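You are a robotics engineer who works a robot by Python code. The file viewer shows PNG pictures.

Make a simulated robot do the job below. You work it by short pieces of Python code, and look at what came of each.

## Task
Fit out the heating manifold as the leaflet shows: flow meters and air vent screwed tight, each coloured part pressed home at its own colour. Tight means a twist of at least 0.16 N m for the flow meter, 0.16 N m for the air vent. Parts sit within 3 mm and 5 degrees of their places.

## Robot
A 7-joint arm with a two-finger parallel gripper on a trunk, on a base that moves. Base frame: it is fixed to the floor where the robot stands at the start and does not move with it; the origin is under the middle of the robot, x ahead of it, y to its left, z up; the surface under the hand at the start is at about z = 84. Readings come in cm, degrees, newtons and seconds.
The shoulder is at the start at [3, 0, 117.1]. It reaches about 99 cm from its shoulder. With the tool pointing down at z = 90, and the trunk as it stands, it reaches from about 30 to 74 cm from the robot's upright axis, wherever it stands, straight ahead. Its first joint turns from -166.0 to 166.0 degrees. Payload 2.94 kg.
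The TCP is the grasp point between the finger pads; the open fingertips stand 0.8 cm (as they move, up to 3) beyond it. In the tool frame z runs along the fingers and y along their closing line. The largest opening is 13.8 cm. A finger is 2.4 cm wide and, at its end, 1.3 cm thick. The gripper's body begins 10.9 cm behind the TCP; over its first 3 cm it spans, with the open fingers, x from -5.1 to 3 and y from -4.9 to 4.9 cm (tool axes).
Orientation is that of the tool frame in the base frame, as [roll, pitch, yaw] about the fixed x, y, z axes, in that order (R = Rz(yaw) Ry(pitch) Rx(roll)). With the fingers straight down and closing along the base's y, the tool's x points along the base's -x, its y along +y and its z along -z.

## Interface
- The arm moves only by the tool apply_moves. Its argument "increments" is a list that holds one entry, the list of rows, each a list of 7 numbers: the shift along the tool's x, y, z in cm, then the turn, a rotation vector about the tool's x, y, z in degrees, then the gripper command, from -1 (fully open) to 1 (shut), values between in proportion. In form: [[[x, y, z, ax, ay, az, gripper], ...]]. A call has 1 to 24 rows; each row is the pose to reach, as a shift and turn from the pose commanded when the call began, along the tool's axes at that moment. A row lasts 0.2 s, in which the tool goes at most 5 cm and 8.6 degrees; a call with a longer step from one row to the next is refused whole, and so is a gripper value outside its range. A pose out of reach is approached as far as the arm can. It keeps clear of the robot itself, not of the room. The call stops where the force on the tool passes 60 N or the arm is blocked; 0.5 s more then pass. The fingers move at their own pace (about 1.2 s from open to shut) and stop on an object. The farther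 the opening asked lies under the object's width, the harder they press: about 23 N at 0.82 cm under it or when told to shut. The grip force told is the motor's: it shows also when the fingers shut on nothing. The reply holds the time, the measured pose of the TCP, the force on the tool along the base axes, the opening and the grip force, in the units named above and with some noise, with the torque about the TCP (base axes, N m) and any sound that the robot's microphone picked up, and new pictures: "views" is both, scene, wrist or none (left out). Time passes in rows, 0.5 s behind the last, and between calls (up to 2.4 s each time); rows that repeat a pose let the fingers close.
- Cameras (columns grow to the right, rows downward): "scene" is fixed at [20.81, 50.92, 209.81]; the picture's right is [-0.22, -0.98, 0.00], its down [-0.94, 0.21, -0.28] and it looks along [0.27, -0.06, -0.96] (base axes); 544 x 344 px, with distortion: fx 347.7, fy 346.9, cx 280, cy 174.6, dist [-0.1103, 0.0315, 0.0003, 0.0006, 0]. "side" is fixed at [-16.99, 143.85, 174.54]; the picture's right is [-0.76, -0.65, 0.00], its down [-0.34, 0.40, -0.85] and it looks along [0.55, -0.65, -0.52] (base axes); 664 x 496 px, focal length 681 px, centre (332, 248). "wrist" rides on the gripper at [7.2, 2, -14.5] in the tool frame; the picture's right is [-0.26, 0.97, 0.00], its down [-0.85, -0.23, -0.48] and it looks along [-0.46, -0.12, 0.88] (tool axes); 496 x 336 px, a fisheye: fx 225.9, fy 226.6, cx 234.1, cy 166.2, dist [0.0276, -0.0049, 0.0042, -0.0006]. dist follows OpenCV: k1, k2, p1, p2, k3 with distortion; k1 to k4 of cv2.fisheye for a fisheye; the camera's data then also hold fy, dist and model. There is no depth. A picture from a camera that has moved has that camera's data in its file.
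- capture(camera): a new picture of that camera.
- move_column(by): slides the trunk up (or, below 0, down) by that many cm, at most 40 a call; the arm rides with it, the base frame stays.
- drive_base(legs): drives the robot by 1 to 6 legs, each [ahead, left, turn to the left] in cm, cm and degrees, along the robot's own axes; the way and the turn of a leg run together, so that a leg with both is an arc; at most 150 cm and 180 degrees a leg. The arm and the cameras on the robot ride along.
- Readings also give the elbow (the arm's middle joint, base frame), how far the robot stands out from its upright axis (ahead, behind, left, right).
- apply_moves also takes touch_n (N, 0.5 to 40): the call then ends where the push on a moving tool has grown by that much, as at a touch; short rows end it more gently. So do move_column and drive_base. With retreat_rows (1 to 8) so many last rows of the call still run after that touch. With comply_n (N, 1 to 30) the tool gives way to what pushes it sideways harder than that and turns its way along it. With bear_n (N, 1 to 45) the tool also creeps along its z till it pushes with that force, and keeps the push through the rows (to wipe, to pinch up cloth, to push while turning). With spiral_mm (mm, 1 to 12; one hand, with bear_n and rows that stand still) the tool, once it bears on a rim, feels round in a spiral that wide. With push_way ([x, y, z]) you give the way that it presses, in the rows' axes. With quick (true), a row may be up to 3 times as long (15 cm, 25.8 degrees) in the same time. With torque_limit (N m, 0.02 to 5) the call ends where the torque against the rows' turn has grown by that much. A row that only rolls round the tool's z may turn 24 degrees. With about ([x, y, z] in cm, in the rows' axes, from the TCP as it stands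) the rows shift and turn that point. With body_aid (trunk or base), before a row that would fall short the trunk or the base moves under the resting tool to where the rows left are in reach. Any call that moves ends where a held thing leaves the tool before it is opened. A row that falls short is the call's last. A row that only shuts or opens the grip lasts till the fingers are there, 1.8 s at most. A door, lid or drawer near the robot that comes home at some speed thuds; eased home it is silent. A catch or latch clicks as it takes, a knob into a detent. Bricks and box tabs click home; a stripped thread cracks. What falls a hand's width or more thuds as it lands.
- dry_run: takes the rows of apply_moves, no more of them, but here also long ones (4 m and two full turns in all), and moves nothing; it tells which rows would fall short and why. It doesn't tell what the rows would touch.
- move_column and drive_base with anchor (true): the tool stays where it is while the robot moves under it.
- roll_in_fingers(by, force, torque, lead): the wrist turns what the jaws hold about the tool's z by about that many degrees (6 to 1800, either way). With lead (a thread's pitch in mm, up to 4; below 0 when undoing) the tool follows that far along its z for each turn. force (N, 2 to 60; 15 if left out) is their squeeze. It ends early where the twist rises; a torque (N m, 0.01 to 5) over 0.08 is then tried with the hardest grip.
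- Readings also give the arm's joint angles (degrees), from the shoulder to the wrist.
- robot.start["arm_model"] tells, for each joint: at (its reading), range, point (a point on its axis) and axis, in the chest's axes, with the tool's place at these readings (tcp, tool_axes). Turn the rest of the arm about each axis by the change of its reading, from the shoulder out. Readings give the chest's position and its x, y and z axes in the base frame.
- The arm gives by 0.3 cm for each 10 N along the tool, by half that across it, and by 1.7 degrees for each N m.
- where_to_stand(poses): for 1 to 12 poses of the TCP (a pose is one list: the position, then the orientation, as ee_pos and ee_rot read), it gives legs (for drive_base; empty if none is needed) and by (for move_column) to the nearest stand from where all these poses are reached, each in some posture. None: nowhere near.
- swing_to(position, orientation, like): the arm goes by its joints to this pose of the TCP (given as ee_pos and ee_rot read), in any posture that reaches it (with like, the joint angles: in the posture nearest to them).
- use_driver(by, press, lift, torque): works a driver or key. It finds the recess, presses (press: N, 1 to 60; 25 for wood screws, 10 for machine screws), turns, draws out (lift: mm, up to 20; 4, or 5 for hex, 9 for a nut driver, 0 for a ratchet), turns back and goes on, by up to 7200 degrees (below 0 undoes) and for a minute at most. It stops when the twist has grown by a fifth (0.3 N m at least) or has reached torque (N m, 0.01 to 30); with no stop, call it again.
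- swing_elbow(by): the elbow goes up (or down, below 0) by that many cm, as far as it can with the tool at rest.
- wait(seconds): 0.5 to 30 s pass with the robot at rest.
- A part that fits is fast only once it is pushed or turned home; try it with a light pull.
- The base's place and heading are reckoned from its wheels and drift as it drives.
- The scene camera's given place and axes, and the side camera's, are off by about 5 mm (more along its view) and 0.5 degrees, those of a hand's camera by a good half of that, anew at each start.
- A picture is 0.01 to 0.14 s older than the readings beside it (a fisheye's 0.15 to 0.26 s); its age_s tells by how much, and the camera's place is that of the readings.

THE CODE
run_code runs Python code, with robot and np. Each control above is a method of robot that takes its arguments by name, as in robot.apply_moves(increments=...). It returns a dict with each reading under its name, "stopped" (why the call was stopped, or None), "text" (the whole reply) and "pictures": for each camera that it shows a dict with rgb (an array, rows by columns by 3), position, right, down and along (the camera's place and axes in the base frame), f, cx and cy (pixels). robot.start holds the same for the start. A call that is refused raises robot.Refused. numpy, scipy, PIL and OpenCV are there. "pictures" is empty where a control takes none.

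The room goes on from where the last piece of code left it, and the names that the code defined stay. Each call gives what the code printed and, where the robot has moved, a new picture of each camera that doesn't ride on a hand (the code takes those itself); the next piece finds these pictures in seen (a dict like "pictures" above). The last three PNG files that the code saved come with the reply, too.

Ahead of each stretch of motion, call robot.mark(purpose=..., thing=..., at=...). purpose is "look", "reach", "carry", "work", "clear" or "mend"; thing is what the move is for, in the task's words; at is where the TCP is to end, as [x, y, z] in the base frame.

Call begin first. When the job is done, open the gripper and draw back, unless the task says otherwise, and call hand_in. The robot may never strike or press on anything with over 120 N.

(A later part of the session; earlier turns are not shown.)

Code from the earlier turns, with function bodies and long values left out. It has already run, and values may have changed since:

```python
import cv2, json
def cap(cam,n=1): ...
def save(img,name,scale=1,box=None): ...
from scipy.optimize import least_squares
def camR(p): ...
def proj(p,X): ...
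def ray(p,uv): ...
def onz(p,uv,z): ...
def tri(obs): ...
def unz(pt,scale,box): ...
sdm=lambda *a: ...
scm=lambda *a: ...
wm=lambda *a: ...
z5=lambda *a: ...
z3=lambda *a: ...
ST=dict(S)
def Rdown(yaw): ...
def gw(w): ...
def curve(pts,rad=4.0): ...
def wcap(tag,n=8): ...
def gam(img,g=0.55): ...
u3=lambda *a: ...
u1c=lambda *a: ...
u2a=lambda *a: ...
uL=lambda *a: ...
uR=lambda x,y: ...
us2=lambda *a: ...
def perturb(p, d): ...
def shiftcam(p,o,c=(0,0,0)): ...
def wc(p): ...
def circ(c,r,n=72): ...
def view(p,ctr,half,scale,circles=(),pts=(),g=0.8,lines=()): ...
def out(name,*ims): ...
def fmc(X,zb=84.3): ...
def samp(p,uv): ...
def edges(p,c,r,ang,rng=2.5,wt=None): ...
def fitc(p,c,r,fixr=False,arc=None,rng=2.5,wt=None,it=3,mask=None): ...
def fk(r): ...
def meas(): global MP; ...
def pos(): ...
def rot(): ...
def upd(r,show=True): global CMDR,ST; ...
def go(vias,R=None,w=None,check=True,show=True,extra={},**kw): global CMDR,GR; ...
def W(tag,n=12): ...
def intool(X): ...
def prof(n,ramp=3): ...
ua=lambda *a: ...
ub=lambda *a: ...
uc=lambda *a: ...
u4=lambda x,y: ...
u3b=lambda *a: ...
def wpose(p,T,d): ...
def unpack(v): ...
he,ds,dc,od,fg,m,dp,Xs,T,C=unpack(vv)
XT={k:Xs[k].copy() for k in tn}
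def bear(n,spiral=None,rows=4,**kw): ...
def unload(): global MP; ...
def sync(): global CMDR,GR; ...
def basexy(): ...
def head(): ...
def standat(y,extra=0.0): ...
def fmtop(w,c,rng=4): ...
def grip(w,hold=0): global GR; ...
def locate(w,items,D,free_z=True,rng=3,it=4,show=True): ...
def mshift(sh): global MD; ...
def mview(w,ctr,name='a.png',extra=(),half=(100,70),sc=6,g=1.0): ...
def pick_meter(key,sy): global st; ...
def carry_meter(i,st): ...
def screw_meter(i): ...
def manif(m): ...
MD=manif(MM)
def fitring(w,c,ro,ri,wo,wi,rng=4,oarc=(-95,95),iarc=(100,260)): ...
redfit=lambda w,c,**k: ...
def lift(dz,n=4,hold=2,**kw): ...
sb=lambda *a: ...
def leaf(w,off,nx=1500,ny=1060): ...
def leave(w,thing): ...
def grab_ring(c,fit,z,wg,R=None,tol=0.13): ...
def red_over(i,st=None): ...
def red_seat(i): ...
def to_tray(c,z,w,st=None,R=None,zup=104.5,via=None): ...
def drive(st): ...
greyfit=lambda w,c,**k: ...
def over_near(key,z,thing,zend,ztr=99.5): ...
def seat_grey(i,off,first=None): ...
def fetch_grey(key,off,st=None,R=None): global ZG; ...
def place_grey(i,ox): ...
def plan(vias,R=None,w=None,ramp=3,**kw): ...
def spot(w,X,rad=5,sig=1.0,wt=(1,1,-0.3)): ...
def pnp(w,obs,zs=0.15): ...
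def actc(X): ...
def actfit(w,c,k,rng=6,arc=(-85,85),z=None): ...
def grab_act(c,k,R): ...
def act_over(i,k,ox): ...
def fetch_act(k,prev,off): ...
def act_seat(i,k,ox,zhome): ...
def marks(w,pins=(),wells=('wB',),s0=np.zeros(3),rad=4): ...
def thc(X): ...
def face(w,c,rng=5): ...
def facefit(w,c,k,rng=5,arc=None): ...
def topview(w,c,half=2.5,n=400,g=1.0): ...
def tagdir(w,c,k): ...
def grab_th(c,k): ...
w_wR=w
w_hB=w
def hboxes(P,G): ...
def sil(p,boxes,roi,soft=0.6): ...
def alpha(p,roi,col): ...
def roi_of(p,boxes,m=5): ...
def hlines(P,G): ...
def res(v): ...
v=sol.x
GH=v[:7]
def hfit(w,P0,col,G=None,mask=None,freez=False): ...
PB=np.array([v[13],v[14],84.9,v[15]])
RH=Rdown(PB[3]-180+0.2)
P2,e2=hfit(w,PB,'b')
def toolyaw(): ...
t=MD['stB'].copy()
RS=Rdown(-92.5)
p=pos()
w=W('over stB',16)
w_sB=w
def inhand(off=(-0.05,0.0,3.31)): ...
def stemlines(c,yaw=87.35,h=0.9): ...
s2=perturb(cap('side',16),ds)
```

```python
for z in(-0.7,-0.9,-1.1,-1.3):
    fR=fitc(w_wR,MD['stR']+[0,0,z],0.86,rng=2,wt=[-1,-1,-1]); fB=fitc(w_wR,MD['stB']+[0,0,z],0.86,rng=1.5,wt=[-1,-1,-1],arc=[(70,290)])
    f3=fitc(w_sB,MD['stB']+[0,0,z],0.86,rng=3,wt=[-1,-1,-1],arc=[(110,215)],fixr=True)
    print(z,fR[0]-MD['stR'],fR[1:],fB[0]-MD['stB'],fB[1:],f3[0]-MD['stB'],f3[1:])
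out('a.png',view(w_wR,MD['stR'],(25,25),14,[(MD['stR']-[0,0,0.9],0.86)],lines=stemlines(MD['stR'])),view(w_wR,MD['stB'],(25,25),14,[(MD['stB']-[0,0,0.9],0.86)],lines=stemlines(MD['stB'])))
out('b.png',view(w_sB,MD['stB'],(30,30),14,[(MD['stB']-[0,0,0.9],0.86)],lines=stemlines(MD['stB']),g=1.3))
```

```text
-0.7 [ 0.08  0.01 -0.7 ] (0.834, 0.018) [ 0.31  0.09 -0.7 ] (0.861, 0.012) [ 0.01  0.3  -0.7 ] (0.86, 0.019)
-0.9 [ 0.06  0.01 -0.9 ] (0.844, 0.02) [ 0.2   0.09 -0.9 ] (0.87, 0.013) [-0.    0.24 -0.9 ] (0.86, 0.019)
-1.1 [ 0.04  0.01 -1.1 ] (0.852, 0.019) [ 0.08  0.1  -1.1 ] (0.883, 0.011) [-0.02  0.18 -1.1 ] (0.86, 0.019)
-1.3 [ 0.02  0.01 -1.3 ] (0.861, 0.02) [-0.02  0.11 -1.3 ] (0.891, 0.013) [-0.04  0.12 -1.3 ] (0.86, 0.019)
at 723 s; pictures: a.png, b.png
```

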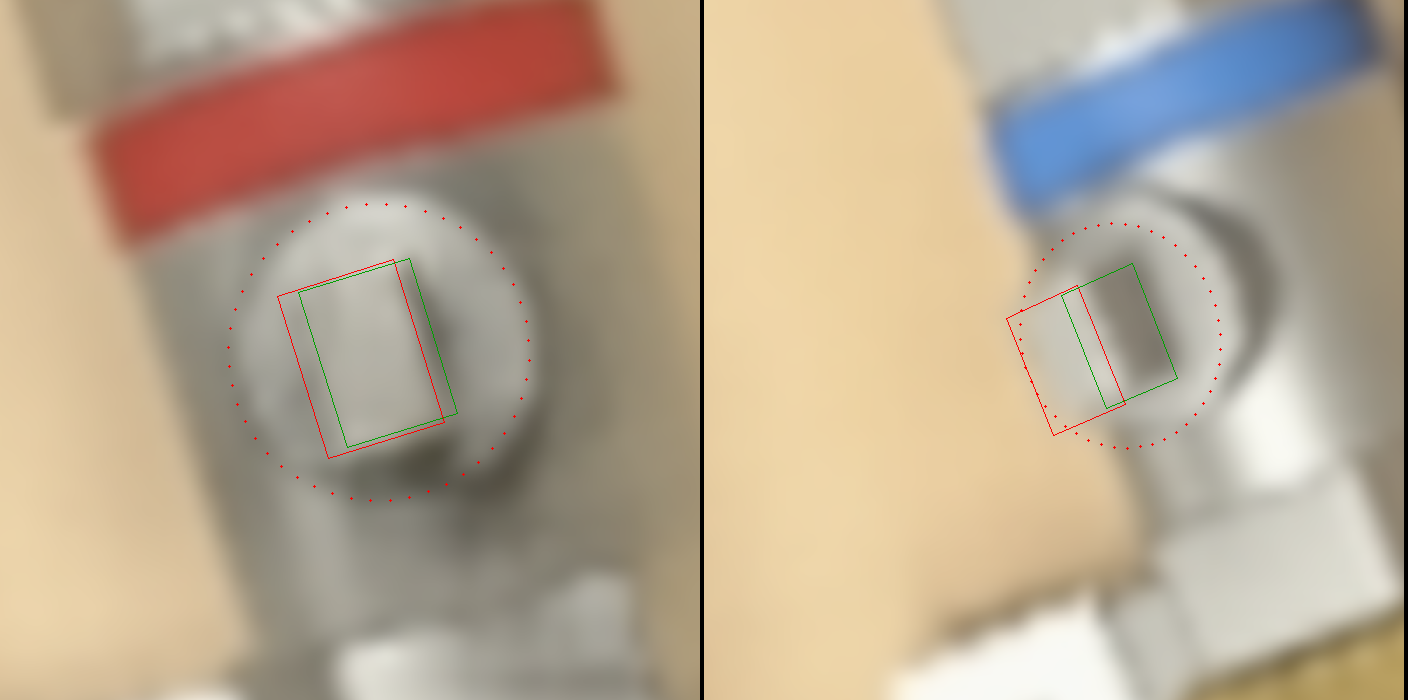

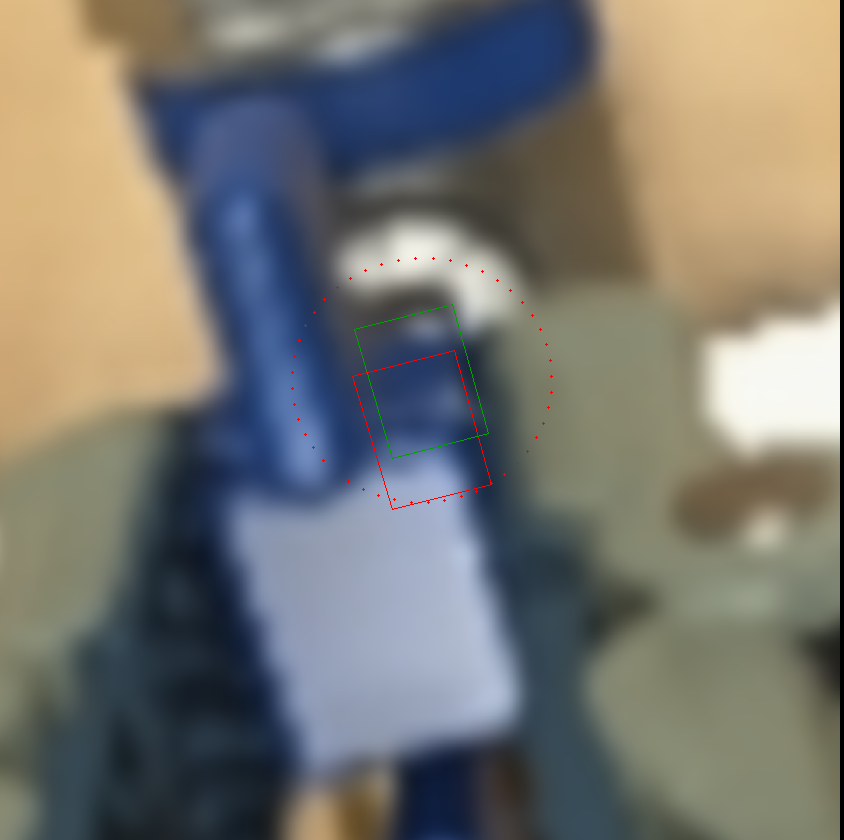

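```python
t=MD['stB']+[-0.02,0.12,0]
go([[t[0],t[1],95.3],[t[0],t[1],94.85]],R=RS,step=0.3,rad=0.2)
print(pos())
r=go([[t[0],t[1],94.65],[t[0],t[1],93.2]],R=RS,step=0.25,rad=0.1,extra=dict(touch_n=4))
print(pos())
w=W('on stB',16)
out('a.png',view(w,t,(60,60),8,[(t-[0,0,1.25],0.87)],lines=hlines(inhand(),GH)))
s2=perturb(cap('side',16),ds); out('b.png',view(s2,t+[-0.4,0,1],(30,25),14))
```

```text
t: 724.2 | ee_pos: [66.62, 19.37, 94.95] | ee_rot: [179.9, 0.0, 87.3] | ft_force: [0.7, -0.3, -0.3] | ft_torque: [0.01, -0.01, -0.03] | width: 1.61 | gripper_force: 22.2 | joint angles: [-6.8, 49.4, -17.5, 85.1, 18.0, 48.2, 71.6] | robot x, y, heading: [7.61, 28.41, -4.4]
[66.61 19.43 94.89]
t: 725.8 | ee_pos: [66.74, 19.42, 94.31] | ee_rot: [180.0, 0.1, 87.2] | ft_force: [-0.1, -1.9, 1.0] | ft_torque: [-0.09, -0.01, -0.03] | width: 1.61 | gripper_force: 23.0 | joint angles: [-6.8, 50.0, -17.4, 85.0, 18.1, 47.7, 71.6] | robot x, y, heading: [7.61, 28.41, -4.4] | stopped in row 6: the force on the tool changed by as much as was asked; the commanded pose now lies on the row's line, as far along as the tool got
[66.65 19.4  94.31]
at 726 s; pictures: scene, side, a.png, b.png
```

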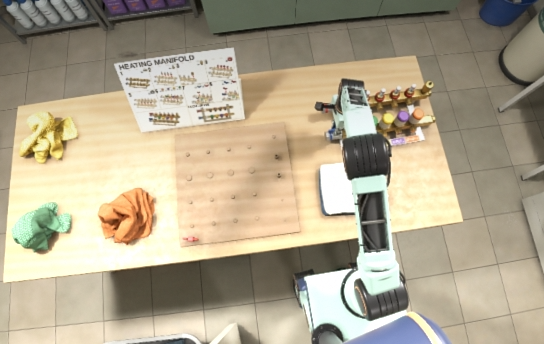

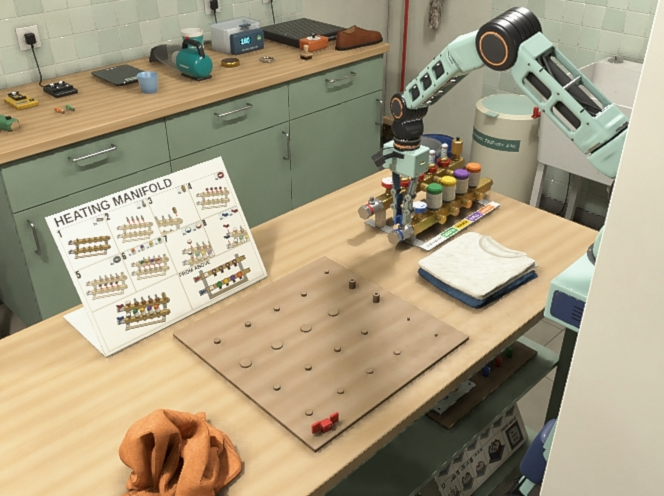

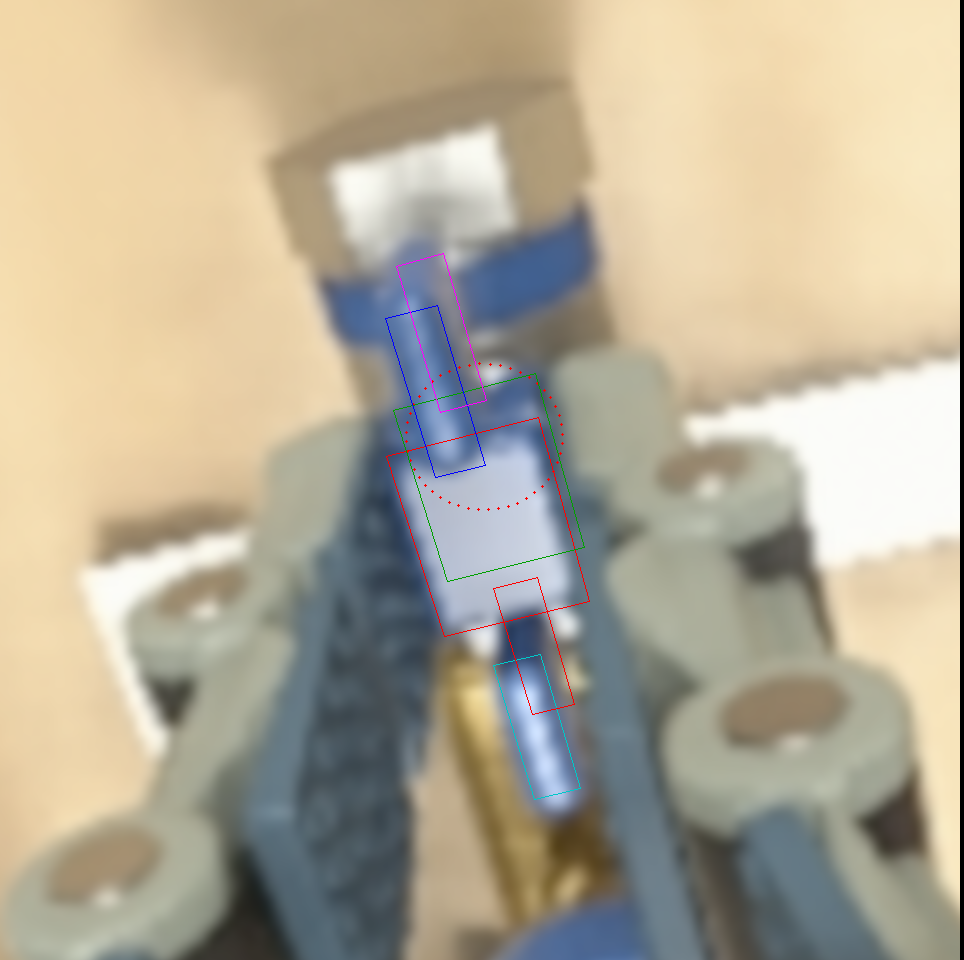

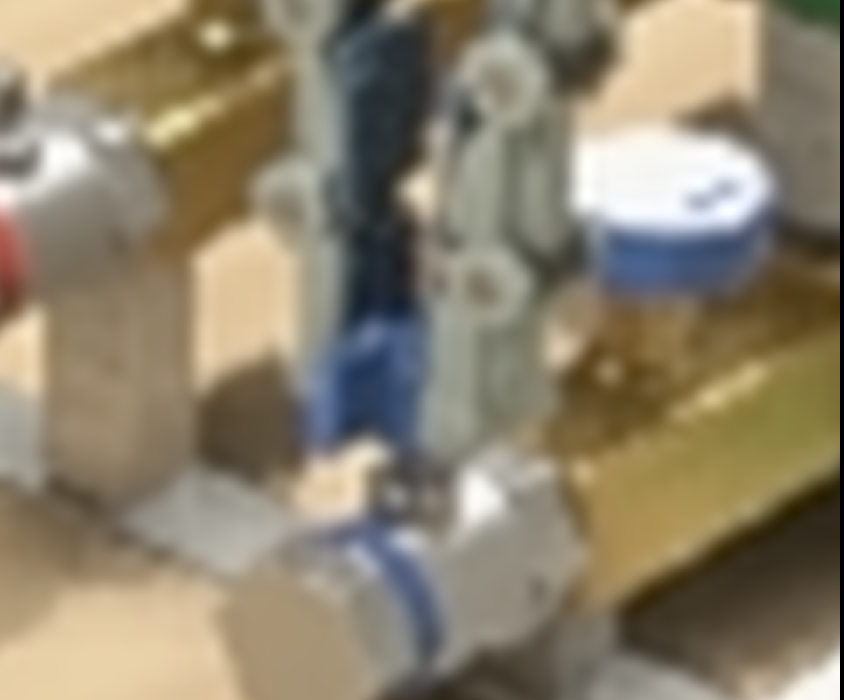

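```python
robot.mark(purpose='work',thing='blue handle',at=[t[0],t[1],93.3])
r=bear(20,spiral=2,rows=4)
print(pos())
w=W('on stB',16)
out('a.png',view(w,t,(60,60),8,[(t-[0,0,1.25],0.87)],lines=hlines(inhand(),GH)))
s2=perturb(cap('side',16),ds); out('b.png',view(s2,t+[-0.4,0,1],(30,25),14))
```

```text
t: 728.5 | ee_pos: [66.71, 19.27, 93.23] | ee_rot: [179.9, -0.2, 87.5] | ft_force: [-2.8, -1.6, 1.4] | mean force: [-1.57, -1.76, 7.72] | ft_torque: [-0.02, 0.08, 0.02] | width: 1.61 | gripper_force: 22.8 | joint angles: [-6.3, 51.1, -17.0, 84.8, 18.4, 46.9, 71.0] | the tool went since the first touch: [-0.03, -0.11, -1.03] | robot x, y, heading: [7.61, 28.41, -4.4] | heard: snap | stopped in row 4: it sank and bears again, or is held from two sides; the commanded pose is now the measured one
[66.68 19.32 93.27]
at 729 s; pictures: scene, side, a.png, b.png
```

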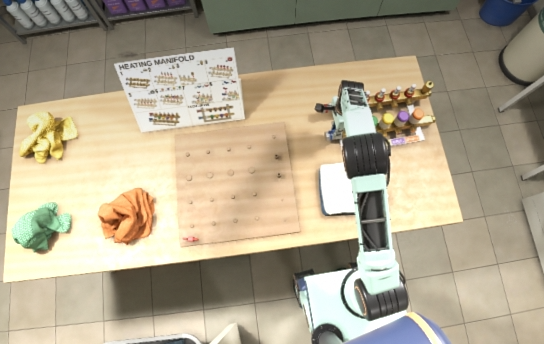

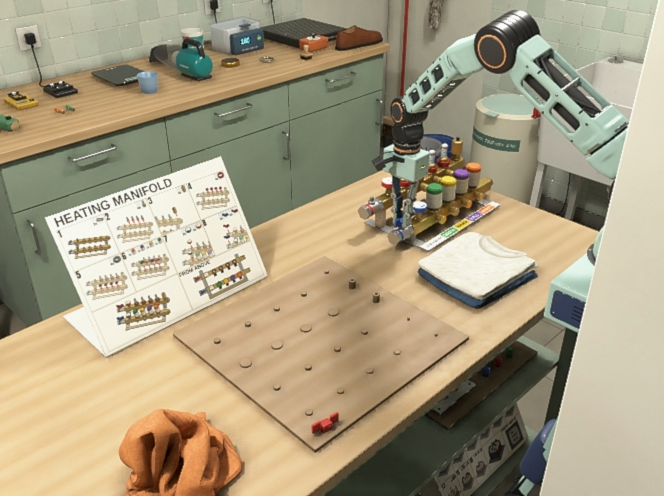

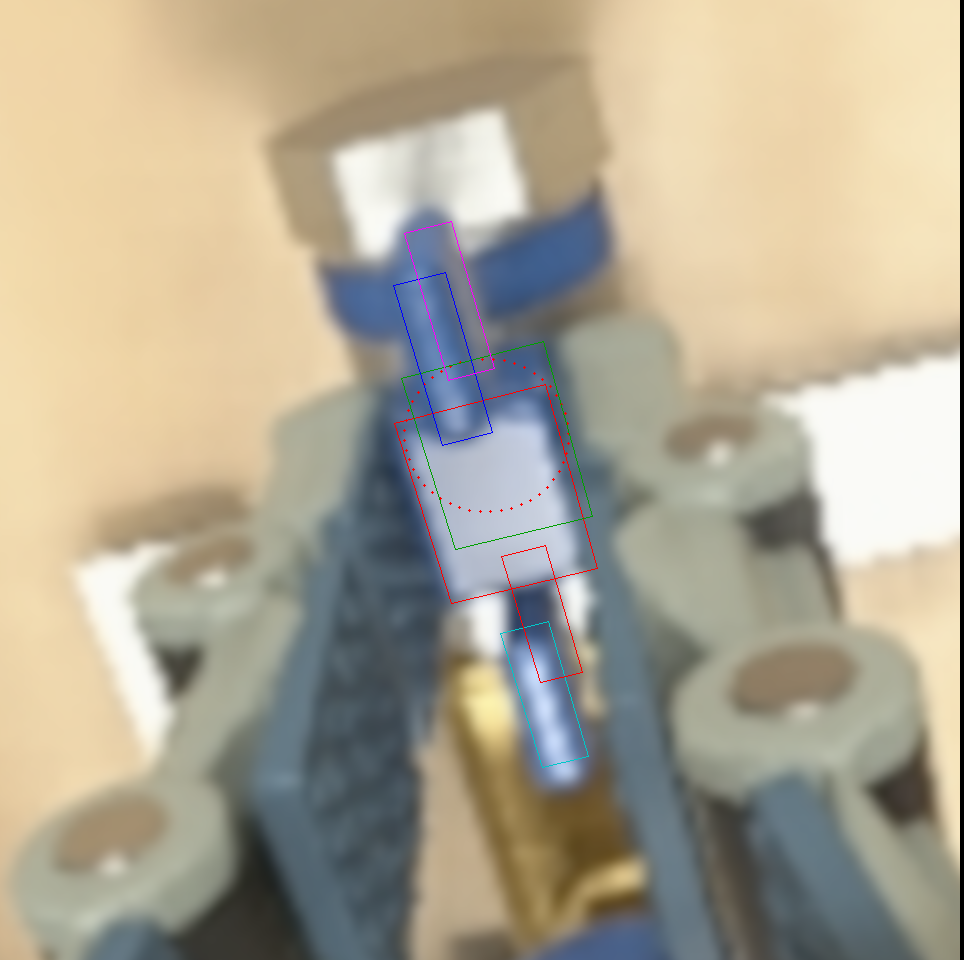

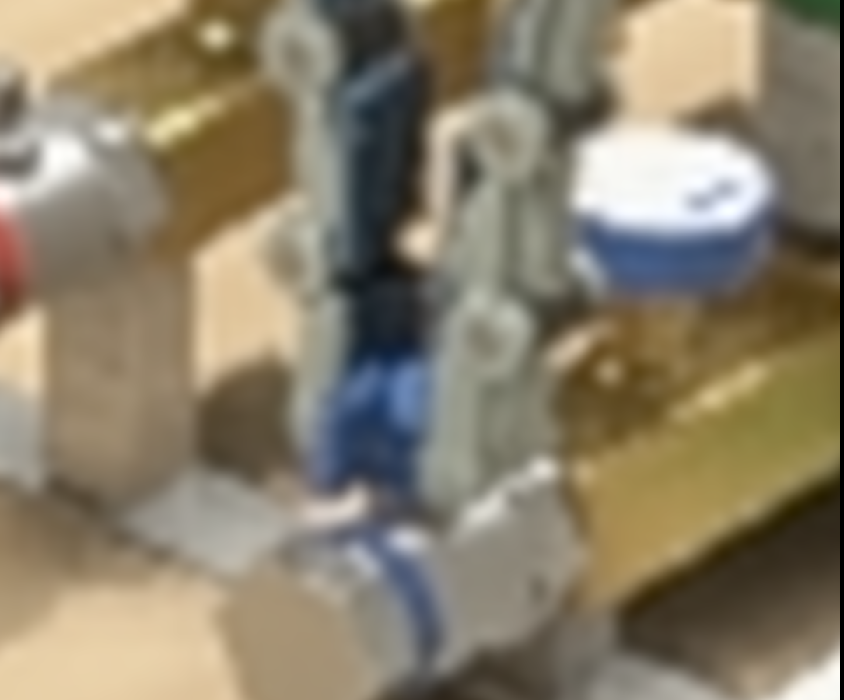

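```python
r=lift(0.35,n=2)
print(pos())
```

```text
t: 729.5 | ee_pos: [66.71, 19.27, 93.23] | ee_rot: [-180.0, -0.2, 87.6] | ft_force: [-2.0, -1.0, -6.2] | mean force: [-2.69, -0.89, -6.55] | ft_torque: [0.0, -0.05, 0.06] | width: 1.61 | gripper_force: 23.1 | joint angles: [-6.3, 51.1, -17.0, 84.9, 18.4, 47.0, 71.0] | robot x, y, heading: [7.61, 28.41, -4.4]
[66.68 19.33 93.27]
at 730 s; pictures: scene, side
```

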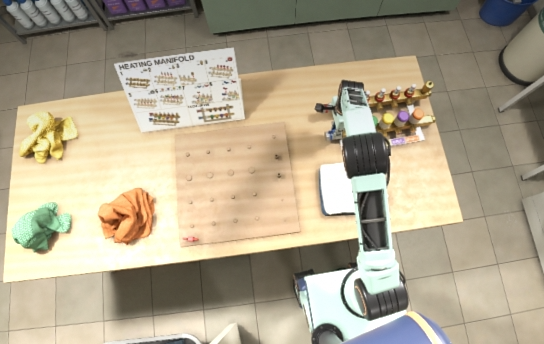

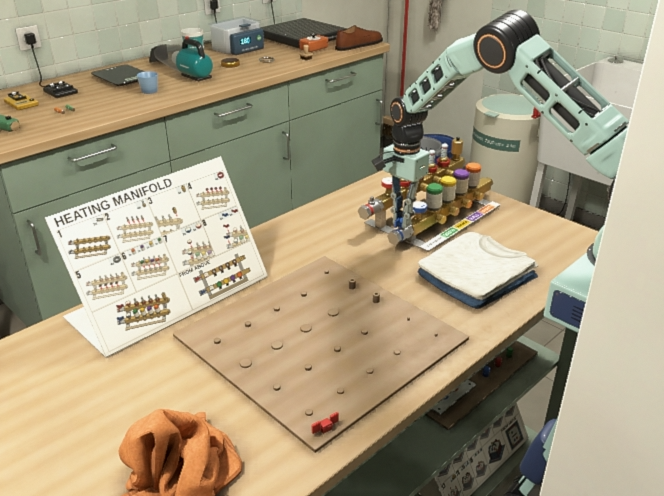

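```python
leave(3.8,'blue handle')
c=np.array([39.8,79.65,84.9]); RH=Rdown(74.2-180)
robot.mark(purpose='reach',thing='red handle',at=[c[0],c[1],88.2])
p=pos()
go([[p[0],p[1],99.5],[55,48,100],[c[0],c[1],98.5],[c[0],c[1],92.3]],R=RH,rad=3.0,step=4.8,rspan=(0.12,0.85))
w=W('hover hR',16); w_hR=w; print(pos(),toolyaw())
PR,e=hfit(w,[c[0],c[1],84.9,74],'r'); print(PR,e)
PR,e=hfit(w,PR,'r'); print(PR,e)
out('a.png',view(w,PR[:3],(55,55),8,lines=hlines(PR,GH)))
```

```text
t: 730.7 | ee_pos: [66.73, 19.28, 93.24] | ee_rot: [-180.0, -0.2, 87.6] | ft_force: [0.5, -0.6, 0.7] | mean force: [0.0, -0.35, -0.3] | ft_torque: [0.0, 0.01, -0.02] | width: 3.75 | gripper_force: 0.1 | joint angles: [-6.3, 51.1, -17.0, 84.8, 18.4, 46.9, 71.0] | robot x, y, heading: [7.61, 28.41, -4.4]
t: 735.0 | ee_pos: [39.95, 79.62, 92.53] | ee_rot: [-179.9, 0.1, 74.4] | ft_force: [0.0, -0.9, 0.5] | ft_torque: [0.0, 0.03, -0.03] | width: 3.75 | gripper_force: 0.1 | joint angles: [-75.3, 55.1, -17.9, 78.1, 19.3, 49.8, 153.6] | robot x, y, heading: [7.61, 28.41, -4.4]
[39.91 79.69 92.53] 74.36068014076285
[39.92 79.75 84.9  75.09] 0.059
[39.92 79.75 84.9  75.1 ] 0.058
at 735 s; pictures: scene, side, a.png
```

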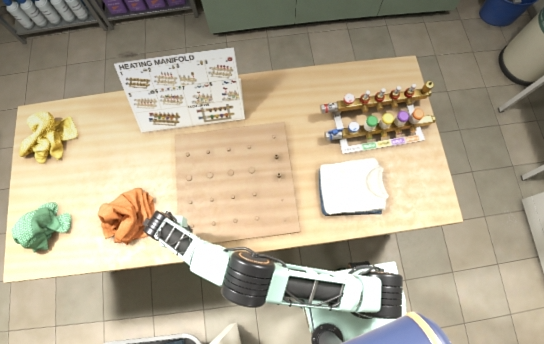

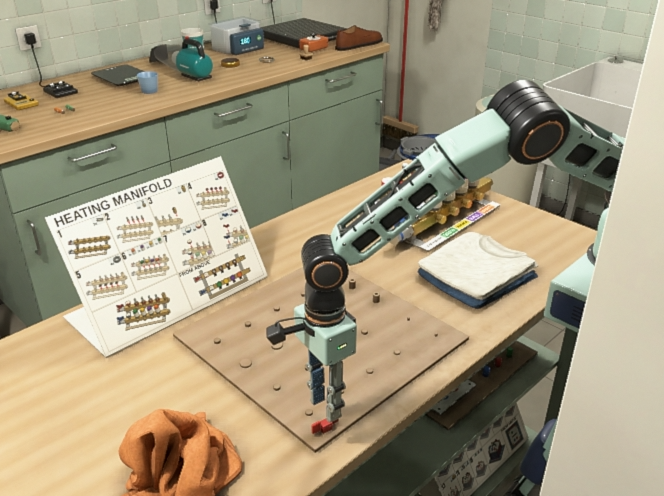

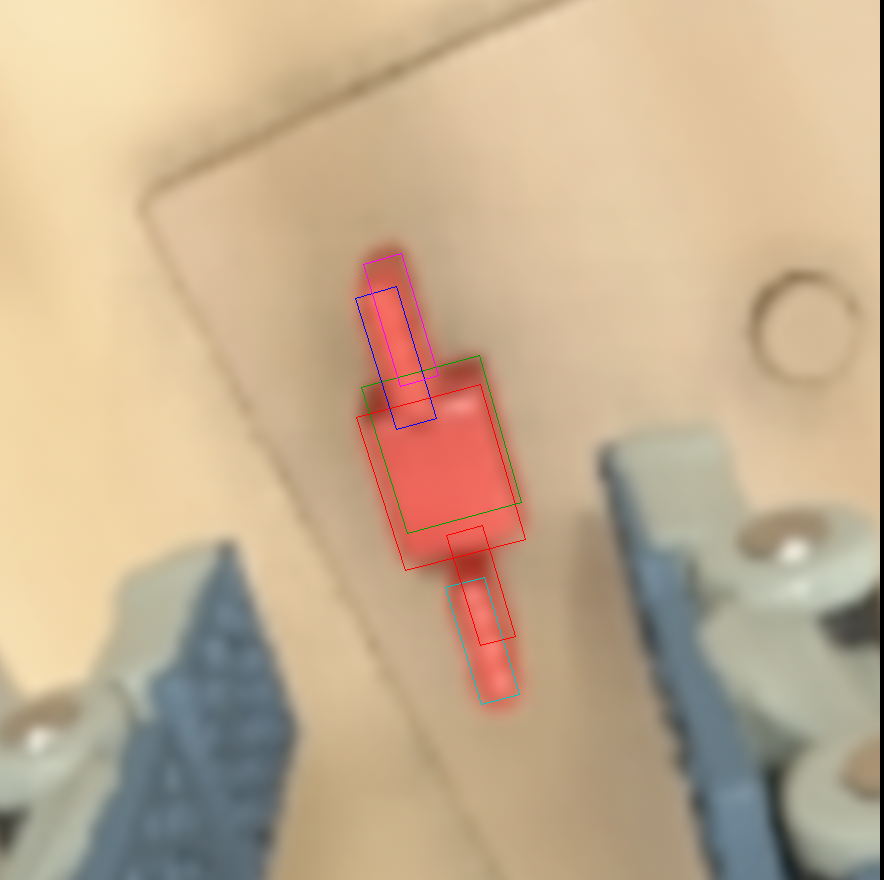

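```python
RH=Rdown(PR[3]-180-0.1)
go([[PR[0],PR[1],90.5],[PR[0],PR[1],88.15]],R=RH,step=1.1,rad=1.0,rspan=(0,0.5))
w=W('at hR',16); w_hR2=w; print(pos(),toolyaw())
for z in(84.7,84.9,85.1):
    P1,e=hfit(w_hR,[PR[0],PR[1],z,PR[3]],'r'); P2,e2=hfit(w,[PR[0],PR[1],z,PR[3]],'r'); print(P1,e,P2,e2,intool(P2[:3]))
P2,e2=hfit(w,PR,'r'); oR=intool(P2[:3])
if abs(oR[0])<0.2 and abs(oR[1])<0.12 and abs(P2[3]-toolyaw())<1.5: grip(0.4)
w=W('grip hR',16); w_hR3=w
P3,e3=hfit(w,P2,'r'); oR=intool(P3[:3]); print(P3,e3,oR)
out('a.png',view(w,P2[:3],(55,55),8,lines=hlines(P3,GH)))
```

```text
t: 736.8 | ee_pos: [40.03, 79.65, 88.34] | ee_rot: [-179.9, 0.2, 74.9] | ft_force: [-0.2, 0.2, 0.7] | ft_torque: [0.0, -0.03, 0.02] | width: 3.75 | gripper_force: 0.0 | joint angles: [-74.6, 59.7, -16.8, 76.9, 20.1, 46.5, 152.7] | robot x, y, heading: [7.61, 28.41, -4.4]
[39.96 79.74 88.33] 74.86119386421305
[39.88 79.69 84.7  75.15] 0.064 [39.92 79.51 84.7  74.98] 0.085 [-0.22  0.02  3.64]
[39.92 79.75 84.9  75.1 ] 0.058 [39.97 79.58 84.9  74.91] 0.078 [-0.14  0.05  3.44]
[39.96 79.8  85.1  75.04] 0.055 [40.01 79.65 85.1  74.83] 0.076 [-0.06  0.07  3.23]
t: 737.6 | ee_pos: [40.05, 79.62, 88.3] | ee_rot: [-179.9, 0.2, 74.9] | ft_force: [-0.6, 0.7, -0.8] | mean force: [-0.08, -0.13, 0.02] | ft_torque: [0.03, 0.0, -0.01] | width: 1.6 | gripper_force: 23.2 | joint angles: [-74.6, 59.7, -16.8, 77.0, 20.2, 46.4, 152.6] | robot x, y, heading: [7.61, 28.41, -4.4]
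[39.96 79.68 84.9  74.42] 0.146 [-0.05 -0.06  3.39]
at 738 s; pictures: scene, side, a.png
```

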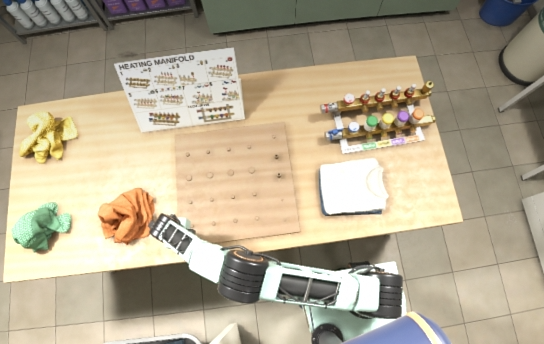

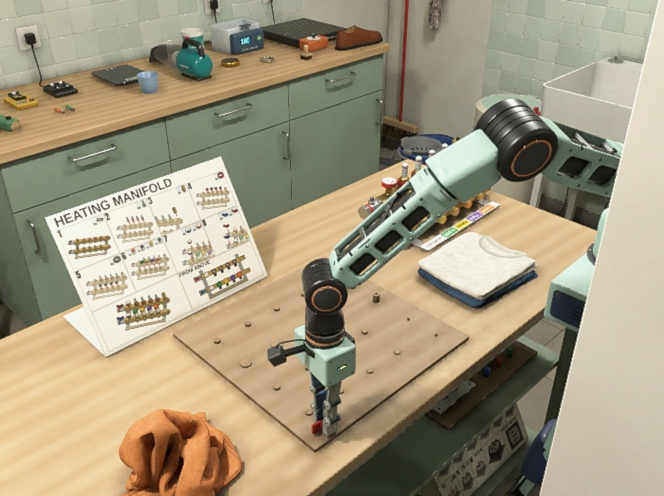

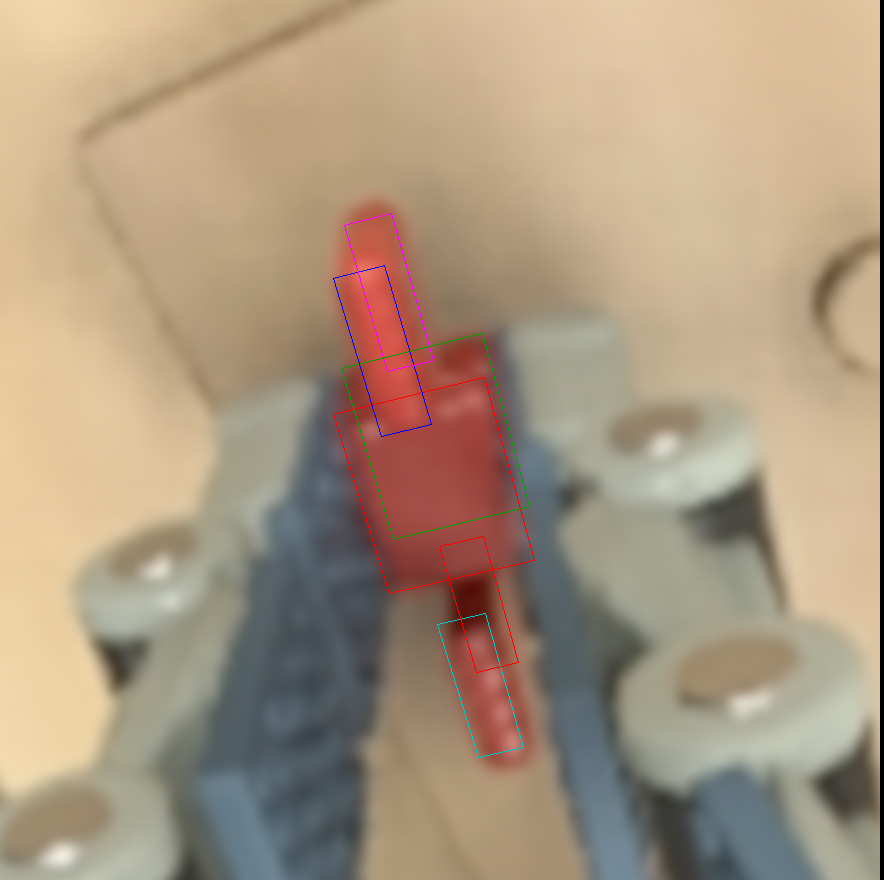

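```python
t=MD['stR']+[0.03,0.0,0]
robot.mark(purpose='carry',thing='red handle',at=[t[0],t[1],96.8])
p=pos()
go([[p[0],p[1],94.5],[58,49,102],[t[0]-1.5,t[1]+3,104],[t[0],t[1],102.7],[t[0],t[1],99.4]],R=RS,rad=2.5,step=4.7,rspan=(0.12,0.8))
w=W('over stR',16); w_sR=w; print(pos(),toolyaw())
f3=fitc(w,MD['stR']+[0,0,-1.25],0.86,rng=3,wt=[-1,-1,-1],arc=[(110,215)],fixr=True); print(f3[0]-MD['stR'],f3[1:])
out('a.png',view(w,t,(60,60),8,[(MD['stR']-[0,0,1.25],0.87)],lines=hlines(inhand((-0.1,0,3.4)),GH)))
s2=perturb(cap('side',16),ds); out('b.png',view(s2,t+[-0.4,0,1],(30,25),14))
```

```text
t: 742.2 | ee_pos: [76.45, 18.8, 99.31] | ee_rot: [-180.0, 0.1, 87.1] | ft_force: [0.3, -0.1, 0.3] | ft_torque: [0.01, -0.04, 0.01] | width: 1.6 | gripper_force: 22.5 | joint angles: [-3.9, 62.0, -18.3, 51.2, 17.1, 69.0, 77.4] | robot x, y, heading: [7.61, 28.41, -4.4]
[76.5  18.86 99.28] 87.15771525529193
[-0.01  0.08 -1.25] (0.86, 0.01)
at 742 s; pictures: scene, side, a.png, b.png
```

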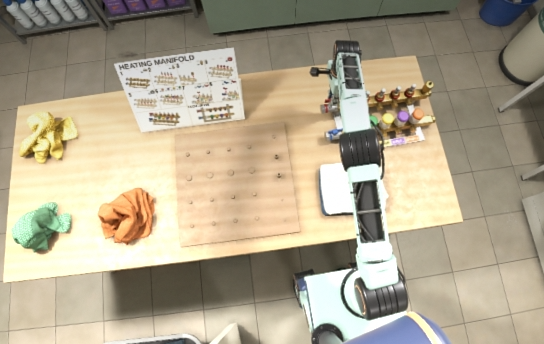

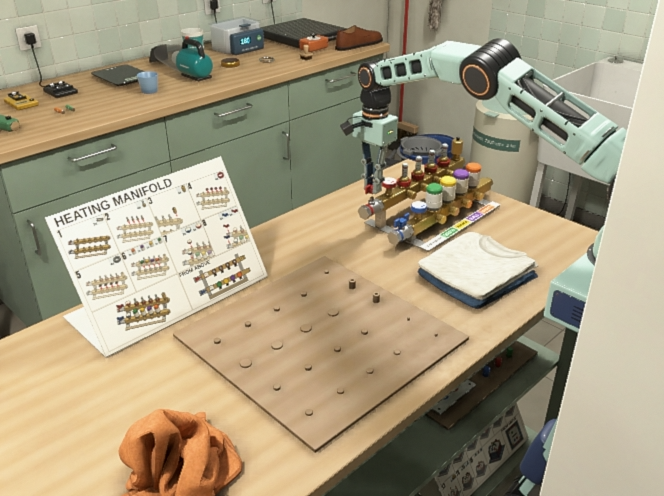

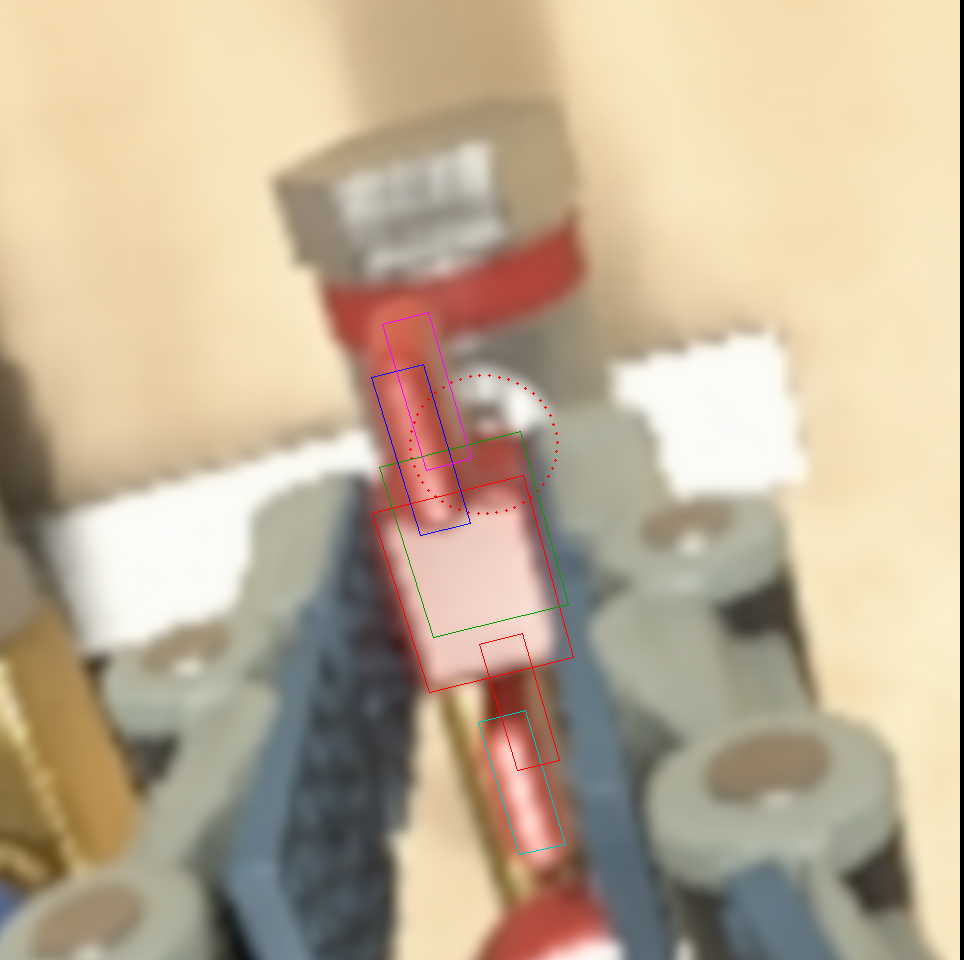

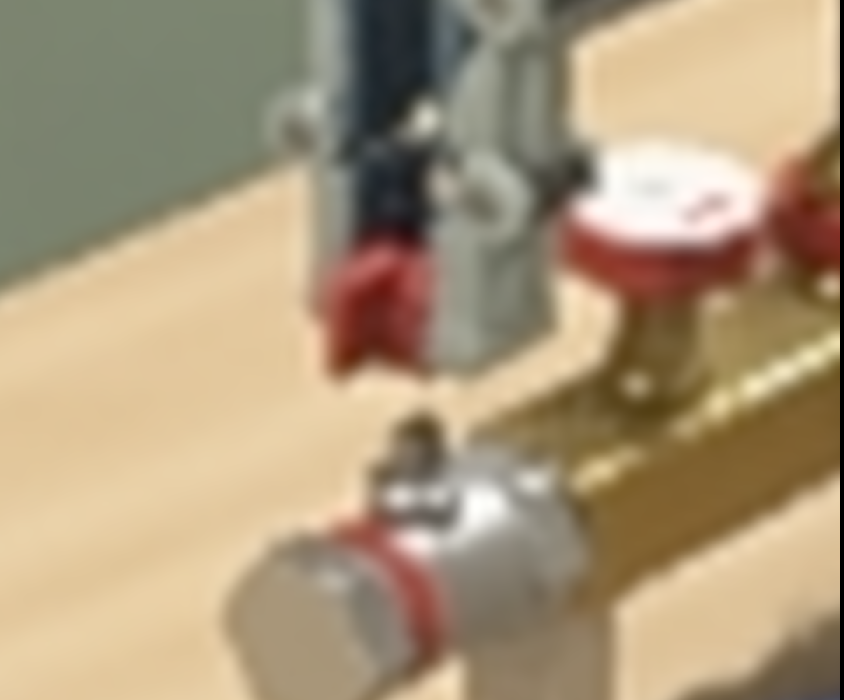

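```python
t=MD['stR']+[0.06,-0.02,0]
r=go([[t[0],t[1],98.7],[t[0],t[1],96.8]],R=RS,step=0.25,rad=0.2,extra=dict(touch_n=4))
print(pos())
```

```text
t: 745.6 | ee_pos: [76.63, 18.76, 97.04] | ee_rot: [-180.0, 0.1, 87.1] | ft_force: [-0.1, 0.8, -0.6] | ft_torque: [0.01, -0.01, 0.0] | width: 1.6 | gripper_force: 23.2 | joint angles: [-3.8, 63.9, -18.0, 51.3, 17.4, 67.0, 77.3] | robot x, y, heading: [7.61, 28.41, -4.4] | heard: snap | stopped in row 14: the force on the tool changed by as much as was asked; the commanded pose now lies on the row's line, as far along as the tool got
[76.63 18.81 96.99]
at 746 s; pictures: scene, side
```

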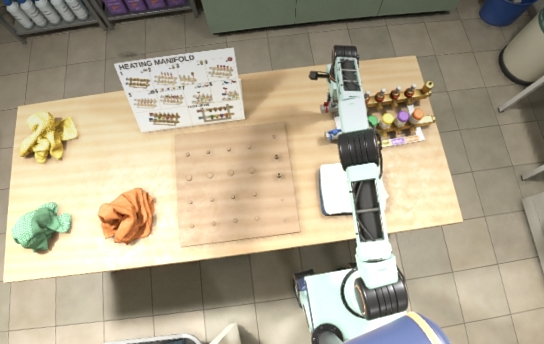

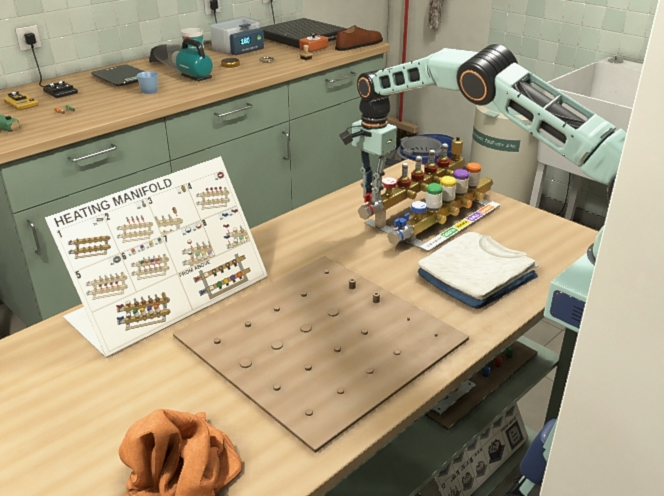

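```python
robot.mark(purpose='work',thing='red handle',at=[t[0],t[1],96.85])
r=bear(15,rows=6); print(pos())
Fz=ST['ft_force'][2]
r=lift(0.068*max(Fz,0)+0.35,n=4); print(pos())
```

```text
t: 747.0 | ee_pos: [76.62, 18.76, 97.04] | ee_rot: [179.8, 0.2, 87.2] | ft_force: [-2.6, -0.1, 14.6] | mean force: [-1.62, 0.34, 12.7] | ft_torque: [0.05, 0.07, 0.02] | width: 1.6 | gripper_force: 22.5 | joint angles: [-3.8, 64.2, -18.0, 51.0, 17.4, 66.8, 77.4] | robot x, y, heading: [7.61, 28.41, -4.4]
[76.58 18.87 97.  ]
t: 748.3 | ee_pos: [76.63, 18.76, 97.04] | ee_rot: [-179.8, 0.3, 87.1] | ft_force: [0.5, -0.6, -8.7] | mean force: [-0.11, 0.32, -7.93] | ft_torque: [0.05, -0.06, -0.02] | width: 1.6 | gripper_force: 23.5 | joint angles: [-3.8, 63.8, -18.0, 51.5, 17.3, 66.9, 77.3] | robot x, y, heading: [7.61, 28.41, -4.4]
[76.59 18.85 97.03]
at 748 s; pictures: scene, side
```

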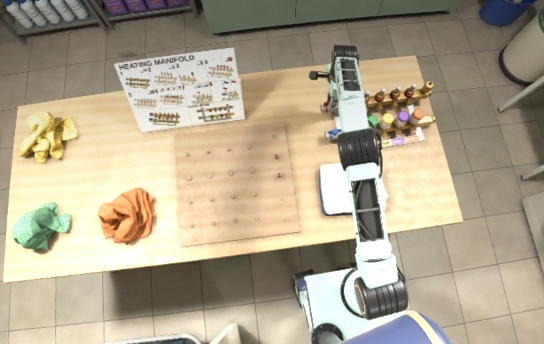

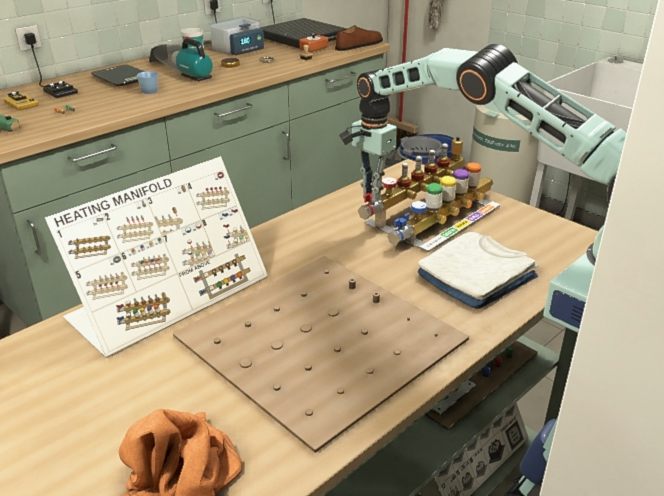

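```python
end=[61,50,104]
robot.mark(purpose='clear',thing='red handle',at=end)
grip(3.8)
p=pos()
go([[p[0],p[1],104.5],end],R=RS,w=13.8,rad=3.0,step=4.5,wspan=0.3)
s=perturb(cap('side',32),ds); sc=perturb(cap('scene',32),dc)
ctr=np.array([70.5,2,93])
out('a.png',view(s,ctr,(82,68),8,g=0.9))
out('b.png',view(sc,ctr,(70,48),9,g=0.9))
w=W('end',16); out('c.png',cv2.resize(gam(w['f32'],0.9),None,fx=2.5,fy=2.5,interpolation=cv2.INTER_CUBIC))
```

```text
t: 749.3 | ee_pos: [76.59, 18.79, 97.07] | ee_rot: [-179.9, 0.3, 87.1] | ft_force: [-0.2, 0.1, -0.5] | mean force: [0.35, -0.21, -0.22] | ft_torque: [-0.03, -0.03, -0.03] | width: 3.75 | gripper_force: 0.0 | joint angles: [-3.9, 63.7, -18.0, 51.6, 17.3, 66.9, 77.4] | robot x, y, heading: [7.61, 28.41, -4.4] | heard: pop
t: 752.2 | ee_pos: [61.22, 49.99, 104.21] | ee_rot: [180.0, 0.2, 87.1] | ft_force: [-0.4, -0.7, 0.0] | ft_torque: [0.0, 0.01, -0.03] | width: 13.8 | gripper_force: 0.1 | joint angles: [-40.1, 38.8, -18.4, 87.1, 13.6, 56.3, 106.5] | robot x, y, heading: [7.61, 28.41, -4.4]
at 752 s; pictures: scene, side, a.png, b.png, c.png
```

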